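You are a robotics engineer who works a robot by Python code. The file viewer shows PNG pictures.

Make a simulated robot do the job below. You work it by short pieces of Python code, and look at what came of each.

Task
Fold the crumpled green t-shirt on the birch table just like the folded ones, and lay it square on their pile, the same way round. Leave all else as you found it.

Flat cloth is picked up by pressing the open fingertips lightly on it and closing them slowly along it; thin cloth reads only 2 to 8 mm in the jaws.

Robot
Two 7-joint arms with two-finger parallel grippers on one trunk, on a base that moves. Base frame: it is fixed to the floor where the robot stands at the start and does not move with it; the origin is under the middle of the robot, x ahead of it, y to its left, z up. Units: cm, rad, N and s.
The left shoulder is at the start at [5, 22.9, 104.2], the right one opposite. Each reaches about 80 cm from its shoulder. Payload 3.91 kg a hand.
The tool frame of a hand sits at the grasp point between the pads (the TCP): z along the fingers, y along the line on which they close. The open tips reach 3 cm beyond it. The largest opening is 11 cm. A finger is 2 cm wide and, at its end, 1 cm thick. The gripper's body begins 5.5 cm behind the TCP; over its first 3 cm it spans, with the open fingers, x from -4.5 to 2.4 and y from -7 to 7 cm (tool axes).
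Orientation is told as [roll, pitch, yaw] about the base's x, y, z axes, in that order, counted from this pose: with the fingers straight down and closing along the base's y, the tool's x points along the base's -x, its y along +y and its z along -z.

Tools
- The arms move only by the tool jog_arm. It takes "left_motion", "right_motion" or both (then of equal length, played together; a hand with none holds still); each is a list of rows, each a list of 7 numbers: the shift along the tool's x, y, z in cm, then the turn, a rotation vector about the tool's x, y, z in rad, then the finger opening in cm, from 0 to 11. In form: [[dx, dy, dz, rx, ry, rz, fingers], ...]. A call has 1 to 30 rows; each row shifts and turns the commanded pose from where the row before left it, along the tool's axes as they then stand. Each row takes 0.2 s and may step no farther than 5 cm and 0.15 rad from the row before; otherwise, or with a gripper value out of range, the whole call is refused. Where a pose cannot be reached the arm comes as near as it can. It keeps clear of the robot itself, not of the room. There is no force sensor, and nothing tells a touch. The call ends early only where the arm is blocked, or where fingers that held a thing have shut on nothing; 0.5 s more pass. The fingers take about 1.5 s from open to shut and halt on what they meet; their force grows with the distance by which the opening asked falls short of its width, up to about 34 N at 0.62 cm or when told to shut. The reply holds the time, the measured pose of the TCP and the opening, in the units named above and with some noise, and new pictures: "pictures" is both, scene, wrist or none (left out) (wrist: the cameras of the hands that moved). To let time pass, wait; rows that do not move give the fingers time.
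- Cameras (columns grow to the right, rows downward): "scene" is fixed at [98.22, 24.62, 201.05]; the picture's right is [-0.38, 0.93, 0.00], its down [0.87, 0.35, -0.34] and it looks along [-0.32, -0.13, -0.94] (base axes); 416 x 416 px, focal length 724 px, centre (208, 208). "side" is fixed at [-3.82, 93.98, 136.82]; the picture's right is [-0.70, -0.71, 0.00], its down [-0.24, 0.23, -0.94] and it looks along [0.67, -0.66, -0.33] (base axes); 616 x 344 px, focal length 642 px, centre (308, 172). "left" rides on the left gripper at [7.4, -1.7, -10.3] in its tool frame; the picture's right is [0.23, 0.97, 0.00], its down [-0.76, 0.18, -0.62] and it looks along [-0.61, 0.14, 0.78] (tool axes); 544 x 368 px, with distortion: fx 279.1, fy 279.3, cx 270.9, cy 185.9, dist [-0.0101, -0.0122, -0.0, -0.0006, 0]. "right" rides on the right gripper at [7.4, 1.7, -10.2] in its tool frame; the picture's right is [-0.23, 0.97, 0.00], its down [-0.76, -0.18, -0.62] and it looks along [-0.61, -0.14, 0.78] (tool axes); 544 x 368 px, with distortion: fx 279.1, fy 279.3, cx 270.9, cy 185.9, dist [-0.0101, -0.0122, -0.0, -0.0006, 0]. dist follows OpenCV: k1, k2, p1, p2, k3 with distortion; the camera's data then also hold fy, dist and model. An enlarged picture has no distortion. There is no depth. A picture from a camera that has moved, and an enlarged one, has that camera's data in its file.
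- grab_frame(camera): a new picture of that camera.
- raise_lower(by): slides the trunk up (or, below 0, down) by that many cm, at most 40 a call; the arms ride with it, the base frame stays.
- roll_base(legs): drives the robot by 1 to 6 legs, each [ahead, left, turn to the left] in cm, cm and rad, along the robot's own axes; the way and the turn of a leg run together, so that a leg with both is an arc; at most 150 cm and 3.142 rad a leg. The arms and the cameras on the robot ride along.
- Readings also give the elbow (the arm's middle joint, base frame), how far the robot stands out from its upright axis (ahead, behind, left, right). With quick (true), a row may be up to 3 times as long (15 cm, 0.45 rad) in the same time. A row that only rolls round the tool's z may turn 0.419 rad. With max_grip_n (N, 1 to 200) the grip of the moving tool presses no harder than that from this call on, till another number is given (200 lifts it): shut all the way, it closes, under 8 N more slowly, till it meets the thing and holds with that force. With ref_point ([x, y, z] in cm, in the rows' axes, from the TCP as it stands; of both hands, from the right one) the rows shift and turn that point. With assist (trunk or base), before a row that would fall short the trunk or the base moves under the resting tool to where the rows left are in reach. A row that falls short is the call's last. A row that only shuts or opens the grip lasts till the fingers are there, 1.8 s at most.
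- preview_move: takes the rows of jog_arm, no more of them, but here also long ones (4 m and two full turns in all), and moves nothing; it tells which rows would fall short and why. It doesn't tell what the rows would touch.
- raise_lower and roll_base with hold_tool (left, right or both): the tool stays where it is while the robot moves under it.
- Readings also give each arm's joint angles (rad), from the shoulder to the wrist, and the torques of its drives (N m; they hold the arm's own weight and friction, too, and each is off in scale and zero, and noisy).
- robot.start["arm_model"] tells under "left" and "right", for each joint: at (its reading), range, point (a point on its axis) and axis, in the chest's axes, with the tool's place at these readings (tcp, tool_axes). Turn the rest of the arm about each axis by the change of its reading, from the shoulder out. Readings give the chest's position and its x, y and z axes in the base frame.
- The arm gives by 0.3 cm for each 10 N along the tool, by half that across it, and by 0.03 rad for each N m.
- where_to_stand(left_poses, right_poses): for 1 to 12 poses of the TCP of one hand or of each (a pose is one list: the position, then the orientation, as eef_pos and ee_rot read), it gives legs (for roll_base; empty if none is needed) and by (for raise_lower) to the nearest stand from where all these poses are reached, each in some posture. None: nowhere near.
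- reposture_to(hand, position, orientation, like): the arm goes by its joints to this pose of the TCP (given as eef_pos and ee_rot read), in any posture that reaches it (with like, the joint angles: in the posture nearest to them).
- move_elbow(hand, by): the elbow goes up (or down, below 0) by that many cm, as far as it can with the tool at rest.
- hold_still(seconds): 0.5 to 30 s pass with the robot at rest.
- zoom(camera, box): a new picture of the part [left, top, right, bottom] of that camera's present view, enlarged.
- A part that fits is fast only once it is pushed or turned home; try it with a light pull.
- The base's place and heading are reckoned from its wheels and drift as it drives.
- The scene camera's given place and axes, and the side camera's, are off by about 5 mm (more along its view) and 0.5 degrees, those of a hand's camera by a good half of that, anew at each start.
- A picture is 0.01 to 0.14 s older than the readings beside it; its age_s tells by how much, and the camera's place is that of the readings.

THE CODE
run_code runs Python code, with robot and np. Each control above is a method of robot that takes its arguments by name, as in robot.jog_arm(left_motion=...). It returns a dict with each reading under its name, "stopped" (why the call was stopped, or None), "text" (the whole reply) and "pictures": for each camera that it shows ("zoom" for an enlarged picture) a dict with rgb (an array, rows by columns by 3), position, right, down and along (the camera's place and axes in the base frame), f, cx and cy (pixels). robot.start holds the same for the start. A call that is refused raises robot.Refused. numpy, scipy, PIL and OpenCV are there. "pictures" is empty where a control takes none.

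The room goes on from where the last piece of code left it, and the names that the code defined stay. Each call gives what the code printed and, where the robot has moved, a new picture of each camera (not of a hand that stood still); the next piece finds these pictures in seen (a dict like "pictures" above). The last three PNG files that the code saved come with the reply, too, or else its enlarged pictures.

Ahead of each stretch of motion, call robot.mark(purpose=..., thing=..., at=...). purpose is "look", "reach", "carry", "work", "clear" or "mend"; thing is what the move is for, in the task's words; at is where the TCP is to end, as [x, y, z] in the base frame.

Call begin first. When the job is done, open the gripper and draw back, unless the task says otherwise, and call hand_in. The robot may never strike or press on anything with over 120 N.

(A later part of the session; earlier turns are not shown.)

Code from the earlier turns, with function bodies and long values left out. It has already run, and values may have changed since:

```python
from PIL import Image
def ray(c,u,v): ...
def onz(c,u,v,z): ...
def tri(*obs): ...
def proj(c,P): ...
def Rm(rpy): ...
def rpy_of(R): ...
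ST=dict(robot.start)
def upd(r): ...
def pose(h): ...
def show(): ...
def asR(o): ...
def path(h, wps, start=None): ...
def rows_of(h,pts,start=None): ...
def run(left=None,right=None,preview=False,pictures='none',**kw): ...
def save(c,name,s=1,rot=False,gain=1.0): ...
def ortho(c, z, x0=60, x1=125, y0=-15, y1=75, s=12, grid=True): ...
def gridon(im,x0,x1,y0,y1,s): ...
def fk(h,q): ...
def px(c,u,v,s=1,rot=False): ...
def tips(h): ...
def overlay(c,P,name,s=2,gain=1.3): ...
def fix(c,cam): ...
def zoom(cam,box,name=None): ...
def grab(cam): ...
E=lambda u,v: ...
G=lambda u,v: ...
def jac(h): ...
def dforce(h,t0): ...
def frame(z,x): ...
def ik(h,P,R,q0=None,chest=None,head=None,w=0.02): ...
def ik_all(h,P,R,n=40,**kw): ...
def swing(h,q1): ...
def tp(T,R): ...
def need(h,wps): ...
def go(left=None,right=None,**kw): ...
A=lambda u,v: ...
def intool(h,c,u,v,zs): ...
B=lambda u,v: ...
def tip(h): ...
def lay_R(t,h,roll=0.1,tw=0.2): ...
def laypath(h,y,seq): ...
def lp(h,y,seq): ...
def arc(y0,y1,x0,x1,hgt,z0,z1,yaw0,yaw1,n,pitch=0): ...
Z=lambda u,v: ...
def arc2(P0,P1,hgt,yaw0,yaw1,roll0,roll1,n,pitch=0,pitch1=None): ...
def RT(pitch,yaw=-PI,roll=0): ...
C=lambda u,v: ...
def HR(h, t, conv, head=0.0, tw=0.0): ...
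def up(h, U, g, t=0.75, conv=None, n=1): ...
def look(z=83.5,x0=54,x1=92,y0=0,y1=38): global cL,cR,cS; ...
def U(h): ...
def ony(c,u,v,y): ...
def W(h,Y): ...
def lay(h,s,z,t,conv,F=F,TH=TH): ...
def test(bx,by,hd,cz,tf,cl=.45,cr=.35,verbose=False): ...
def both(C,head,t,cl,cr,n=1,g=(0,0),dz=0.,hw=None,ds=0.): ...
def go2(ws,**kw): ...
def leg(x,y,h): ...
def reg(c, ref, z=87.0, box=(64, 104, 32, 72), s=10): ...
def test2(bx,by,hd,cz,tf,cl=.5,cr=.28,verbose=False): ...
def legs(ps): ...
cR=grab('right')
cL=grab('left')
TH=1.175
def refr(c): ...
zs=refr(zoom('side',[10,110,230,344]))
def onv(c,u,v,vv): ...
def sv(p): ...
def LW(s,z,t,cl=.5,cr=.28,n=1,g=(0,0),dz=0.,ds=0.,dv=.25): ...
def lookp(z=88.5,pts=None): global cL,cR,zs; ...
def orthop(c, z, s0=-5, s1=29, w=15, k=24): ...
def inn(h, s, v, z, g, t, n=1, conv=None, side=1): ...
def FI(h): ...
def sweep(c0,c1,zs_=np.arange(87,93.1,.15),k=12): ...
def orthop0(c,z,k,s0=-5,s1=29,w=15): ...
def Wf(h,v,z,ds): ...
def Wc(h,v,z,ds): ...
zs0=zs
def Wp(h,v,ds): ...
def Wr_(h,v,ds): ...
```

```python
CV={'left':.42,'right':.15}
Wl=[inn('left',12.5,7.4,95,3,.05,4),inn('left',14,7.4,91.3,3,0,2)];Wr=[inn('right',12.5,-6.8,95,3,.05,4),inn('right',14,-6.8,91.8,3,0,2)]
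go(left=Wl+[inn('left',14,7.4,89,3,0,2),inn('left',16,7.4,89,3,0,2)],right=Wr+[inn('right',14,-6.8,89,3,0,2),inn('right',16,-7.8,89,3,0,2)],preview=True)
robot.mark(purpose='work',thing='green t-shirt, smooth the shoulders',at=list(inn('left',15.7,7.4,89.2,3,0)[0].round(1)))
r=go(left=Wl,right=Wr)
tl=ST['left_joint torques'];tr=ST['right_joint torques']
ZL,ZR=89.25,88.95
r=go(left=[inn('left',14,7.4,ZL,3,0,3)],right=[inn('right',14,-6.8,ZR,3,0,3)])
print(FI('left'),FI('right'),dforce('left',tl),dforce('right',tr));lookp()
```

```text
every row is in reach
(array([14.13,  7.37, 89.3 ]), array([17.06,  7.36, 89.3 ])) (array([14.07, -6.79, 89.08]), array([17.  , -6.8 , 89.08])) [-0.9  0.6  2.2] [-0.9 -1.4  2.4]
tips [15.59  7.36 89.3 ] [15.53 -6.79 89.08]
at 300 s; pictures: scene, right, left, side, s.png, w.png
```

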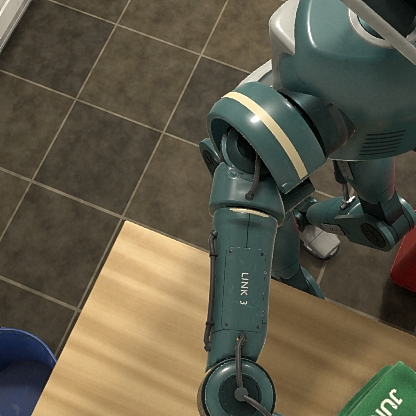

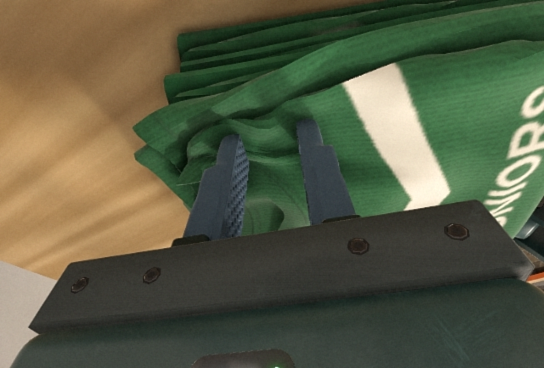

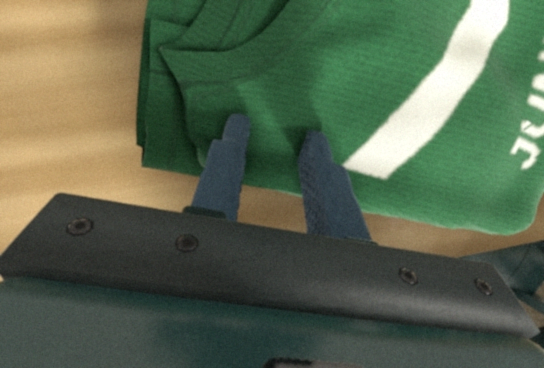

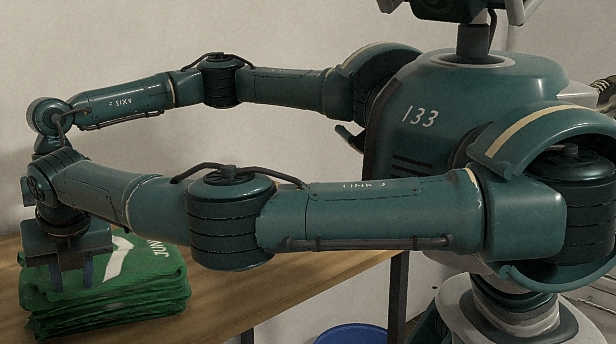

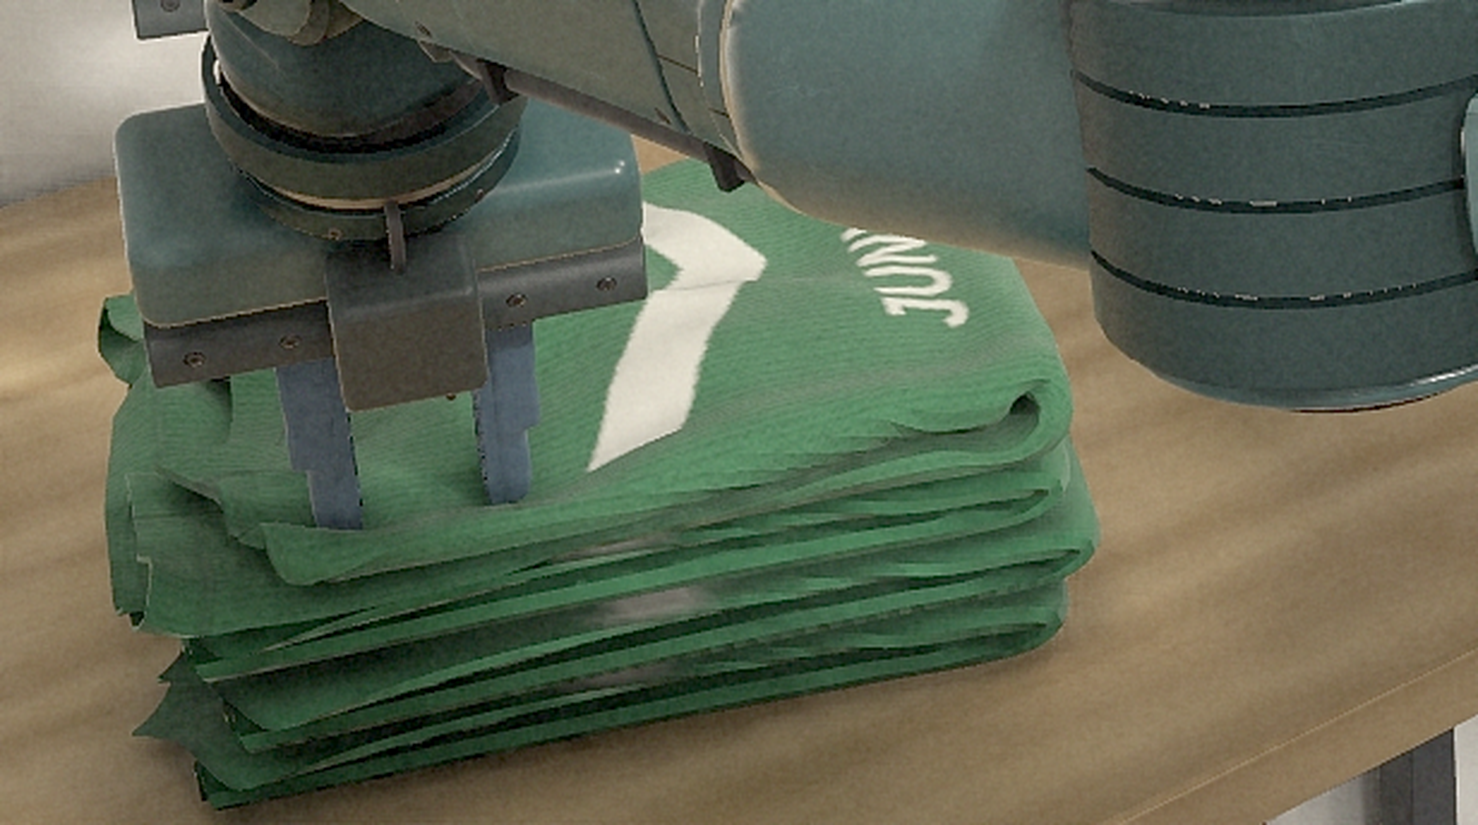

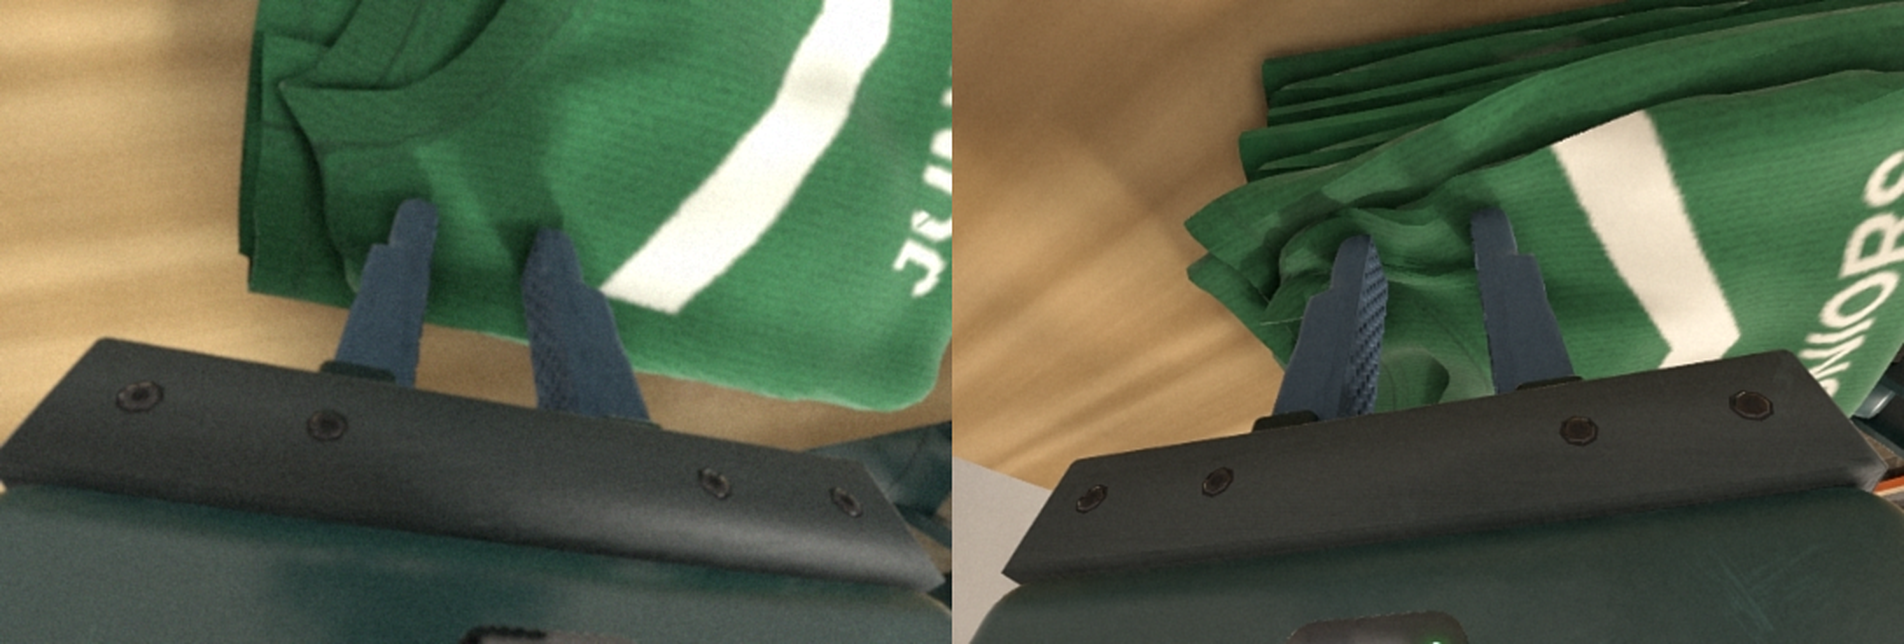

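```python
r=go(left=[inn('left',15.9,7.4,ZL-.05,3,0,5)],right=[inn('right',15.7,-7.9,ZR-.05,3,0,5)])
print(FI('left'),FI('right'),dforce('left',tl),dforce('right',tr))
robot.mark(purpose='clear',thing='green t-shirt',at=list(inn('left',13,7.4,99,6,.05)[0].round(1)))
r=go(left=[inn('left',15.8,7.4,93,3,0,3),inn('left',12,7.4,99,6,.05,3)],right=[inn('right',15.6,-7.9,93,3,0,3),inn('right',12,-7.9,99,6,.05,3)])
show();lookp()
Image.fromarray(np.hstack([orthop(cL,90.3),orthop(cR,90.3)])).save('a.png')
```

```text
(array([15.94,  7.44, 89.21]), array([18.87,  7.44, 89.22])) (array([15.62, -7.84, 88.91]), array([18.55, -7.85, 88.91])) [-1.4  0.1  2.4] [-0.5  1.1  0.2]
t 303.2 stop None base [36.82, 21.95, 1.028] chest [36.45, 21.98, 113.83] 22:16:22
left [79.18, 57.91, 101.82] [-0.052, 0.421, 2.728] gap 6.0 q [1.693, -0.202, -1.583, 0.867, -1.349, 1.21, -0.379] el [41.7, 59.31, 117.39]
right [94.88, 51.4, 102.11] [-0.049, -0.148, 2.755] gap 5.97 q [1.731, 0.881, -1.604, 1.206, -1.37, 1.618, 1.759] el [88.9, 20.79, 117.09]
tips [15.04  7.35 99.09] [15.09 -7.97 99.15]
at 303 s; pictures: scene, right, left, side, s.png, w.png, a.png
```

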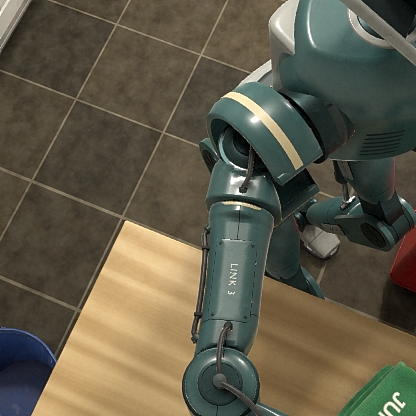

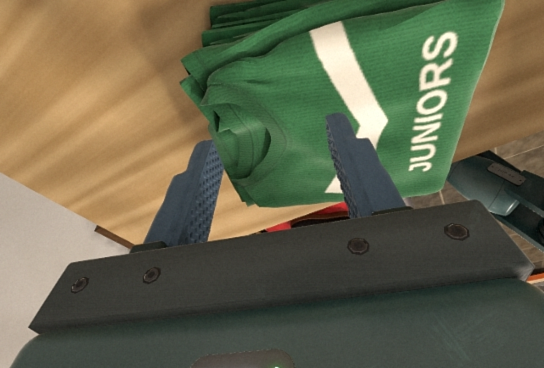

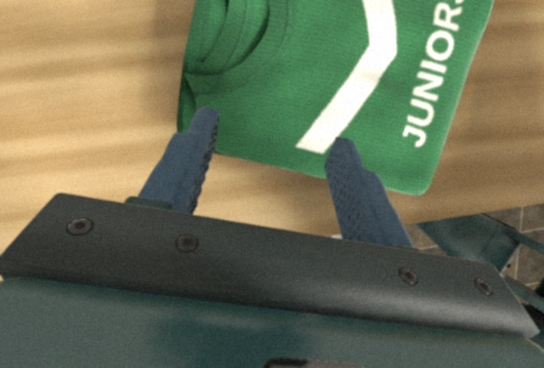

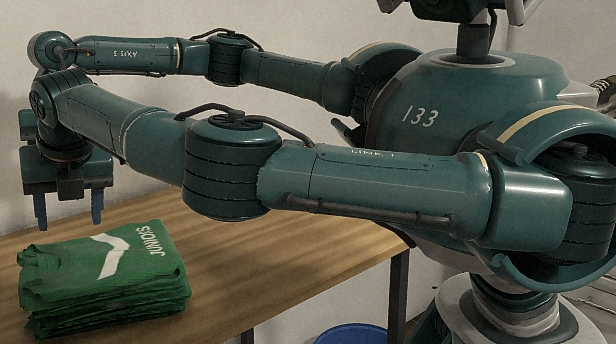

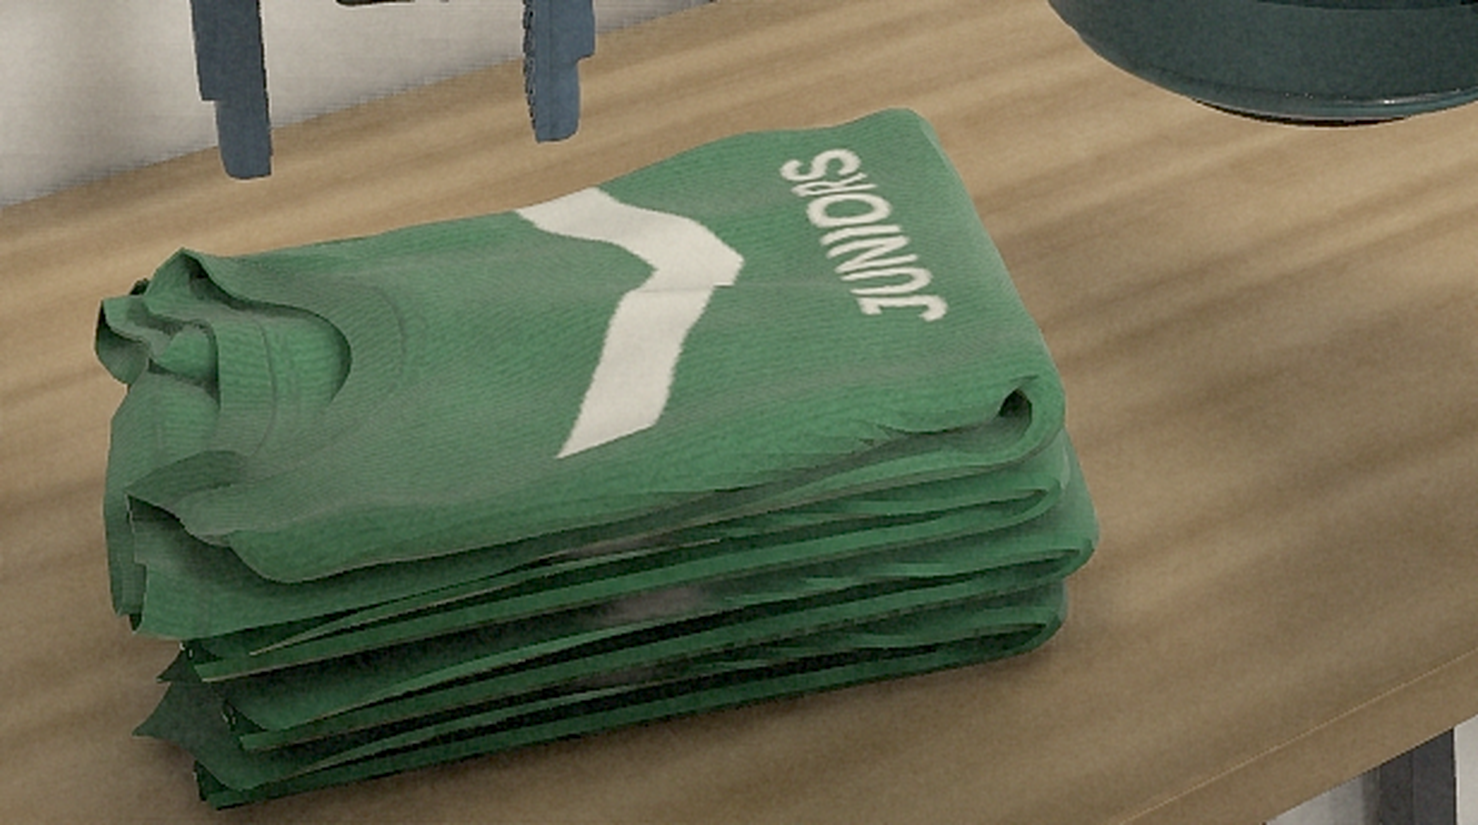

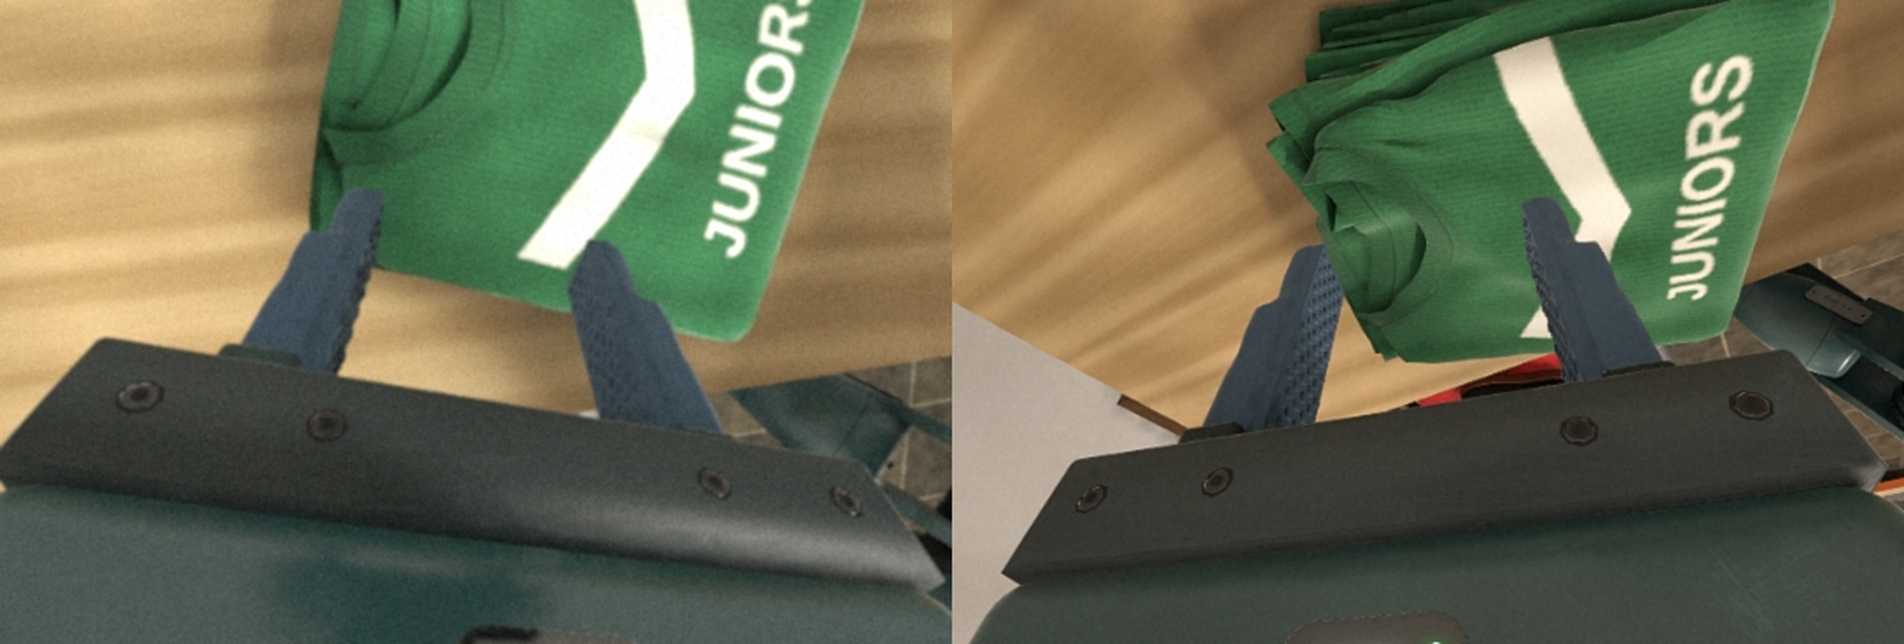

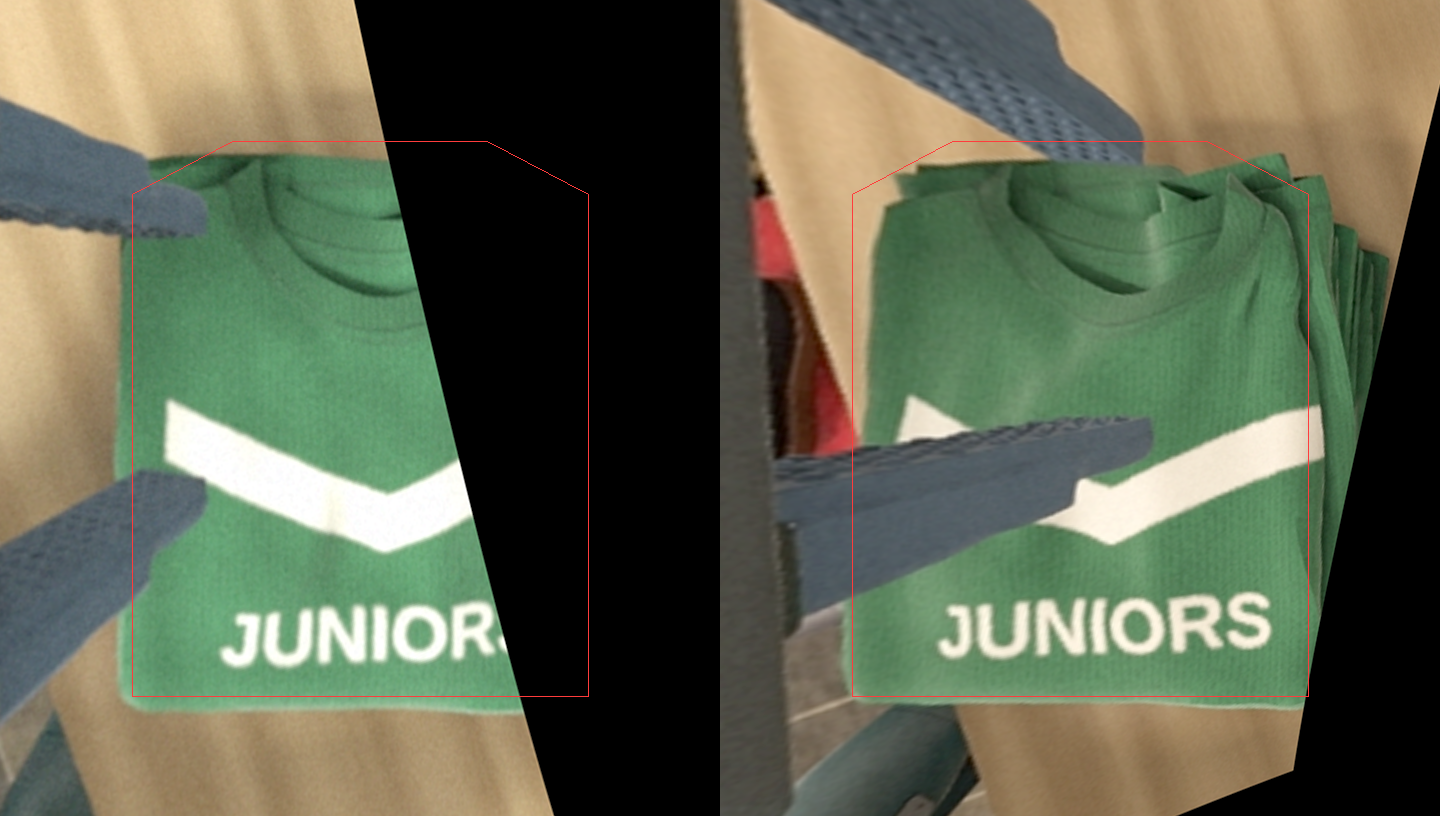

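```python
RLf=HR('left',.15,.35,head=1.1);RRf=HR('right',.15,.15,head=1.1)
Wl=[(tp([72,54,107],HR('left',.1,.4,head=TH)),HR('left',.1,.4,head=TH),8,3),(tp([56,53,110],RLf),RLf,9,4)]
Wr=[(tp([90,44,107],HR('right',.1,.15,head=TH)),HR('right',.1,.15,head=TH),8,3),(tp([84,31,109],RRf),RRf,9,4)]
p=go(left=Wl,right=Wr,preview=True)
if 'every row' in p['text']:
    robot.mark(purpose='clear',thing='pile of t-shirts',at=list(Wl[-1][0].round(1)))
    r=go(left=Wl,right=Wr);show()
    upd(robot.hold_still(seconds=1))
    zs=refr(zoom('side',[0,200,230,344]));save(zs,'s.png',2.4,gain=1.5)
    a=robot.start['pictures'];Image.fromarray(np.hstack([a['scene']['rgb'],grab('scene')['rgb']])).resize((1664,832),Image.LANCZOS).save('a.png')
    Image.fromarray(np.vstack([a['side']['rgb'],grab('side')['rgb']])).resize((1232,1376),Image.LANCZOS).save('b.png')
```

```text
every row is in reach
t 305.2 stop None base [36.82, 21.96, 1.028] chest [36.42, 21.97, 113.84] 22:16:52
left [54.91, 53.06, 112.89] [-0.159, 0.344, 2.616] gap 9.08 q [2.0, 0.499, -1.454, 1.988, -1.25, 1.358, 0.023] el [21.29, 66.71, 125.79]
right [84.11, 30.39, 111.84] [-0.153, -0.152, 2.697] gap 9.01 q [2.011, 1.545, -1.407, 2.101, -1.175, 1.866, 2.155] el [86.4, 0.59, 115.28]
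at 306 s; pictures: scene, right, left, side, s.png, a.png, b.png
```

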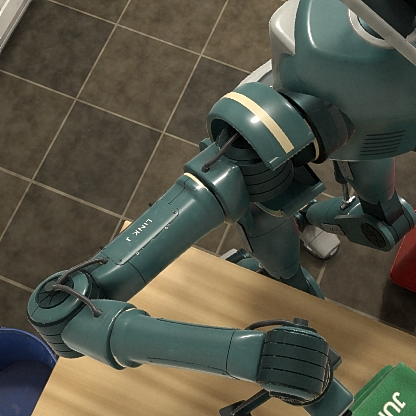

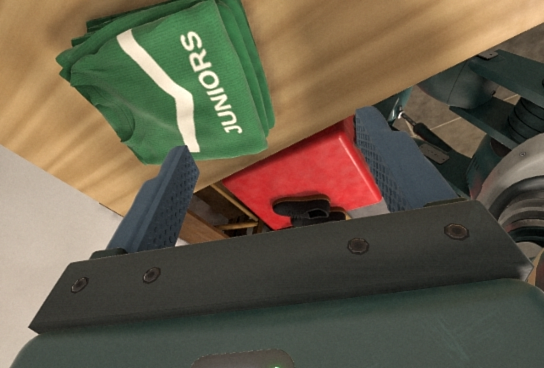

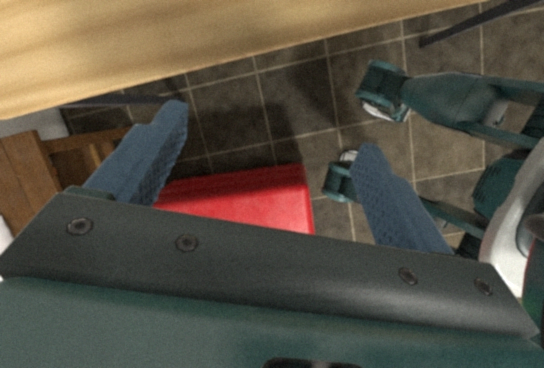

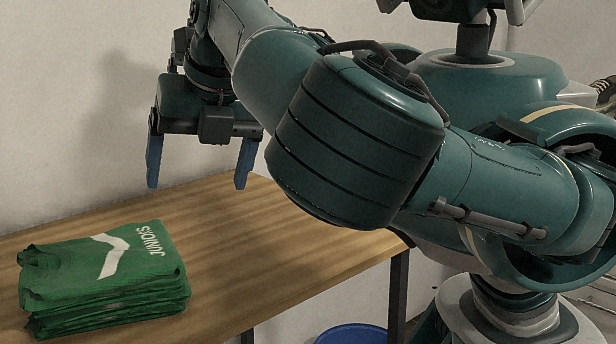

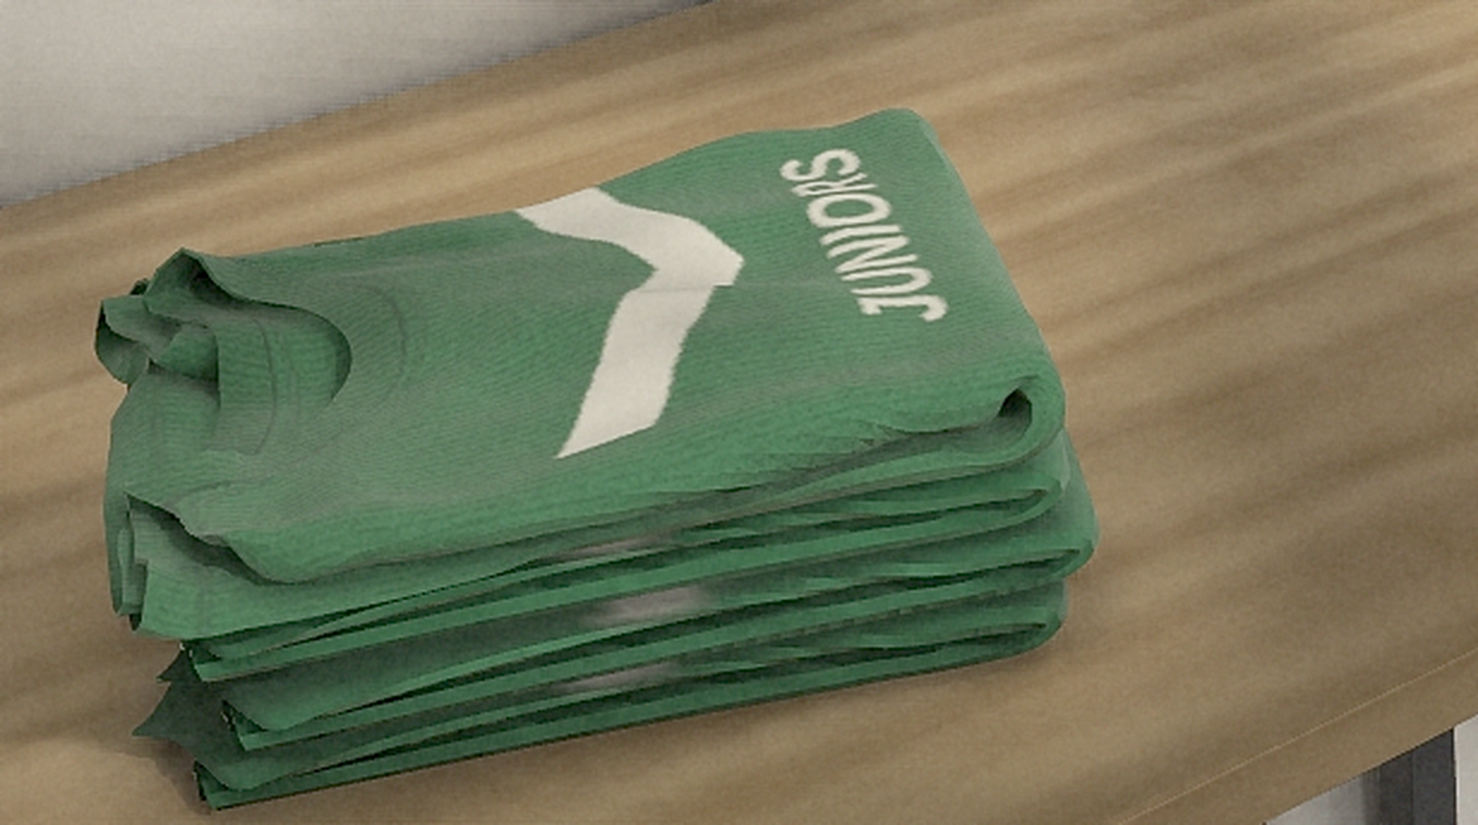

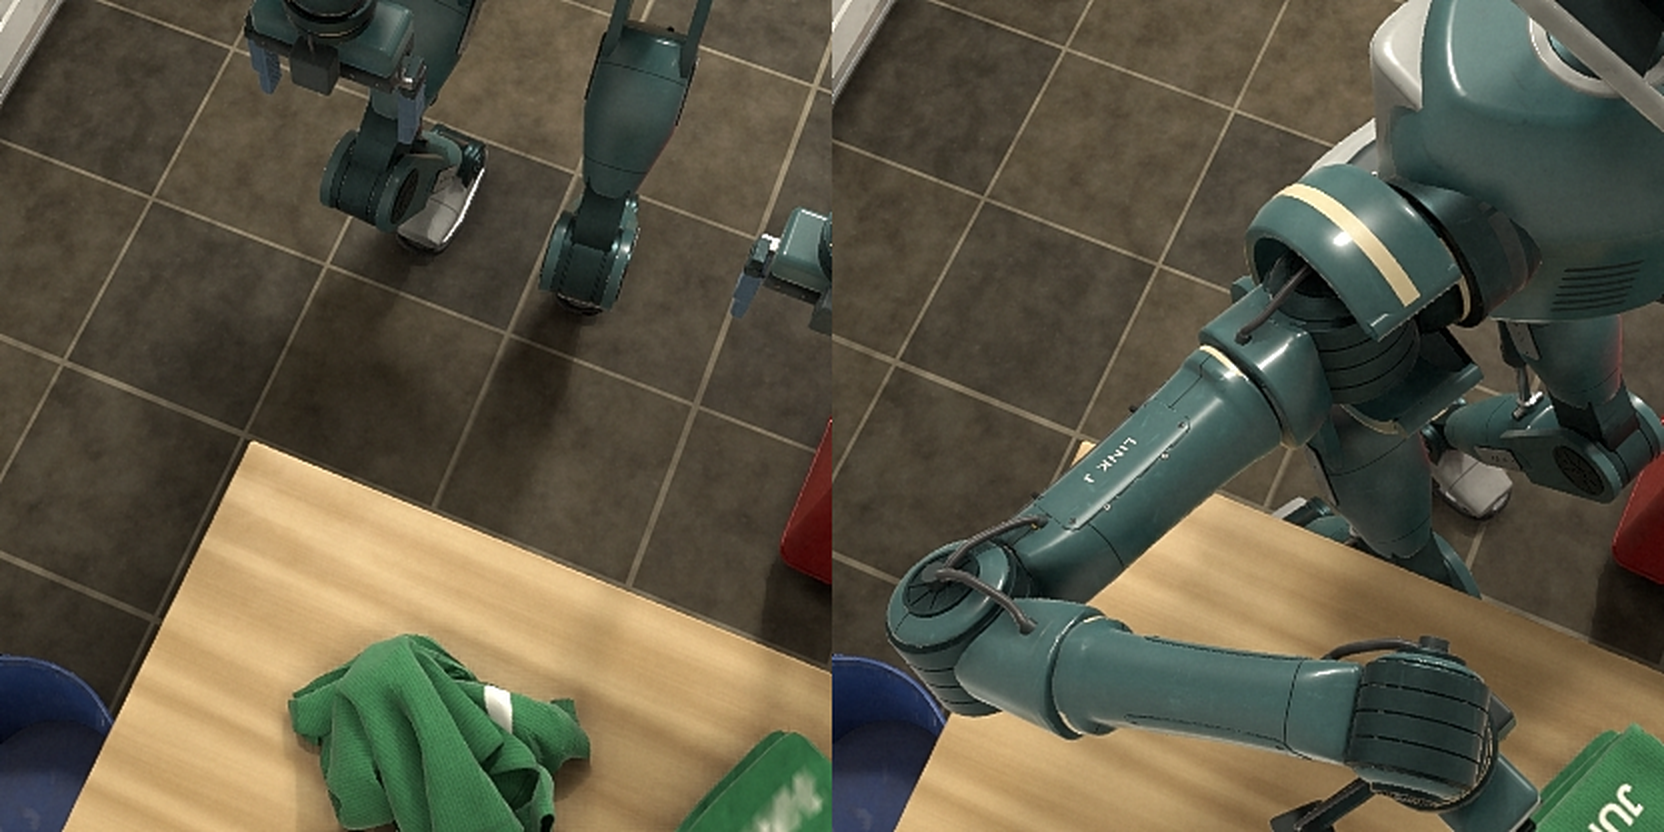

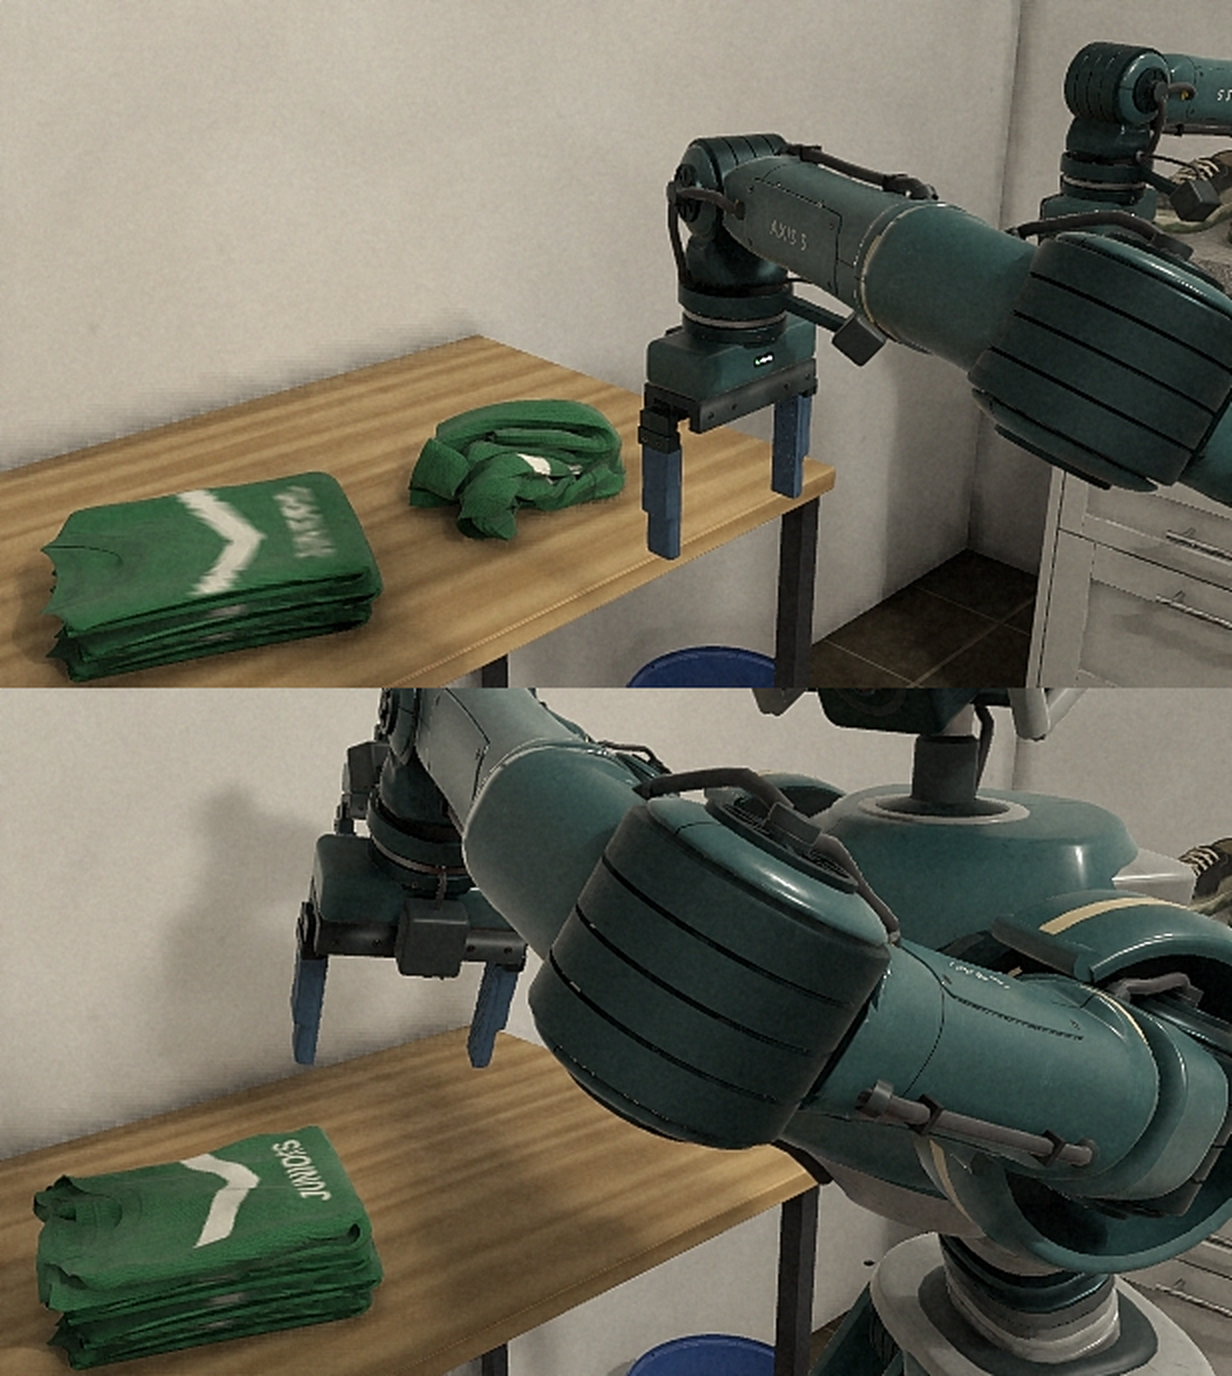

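Request:
hand_in()

```text
Handed in.
```

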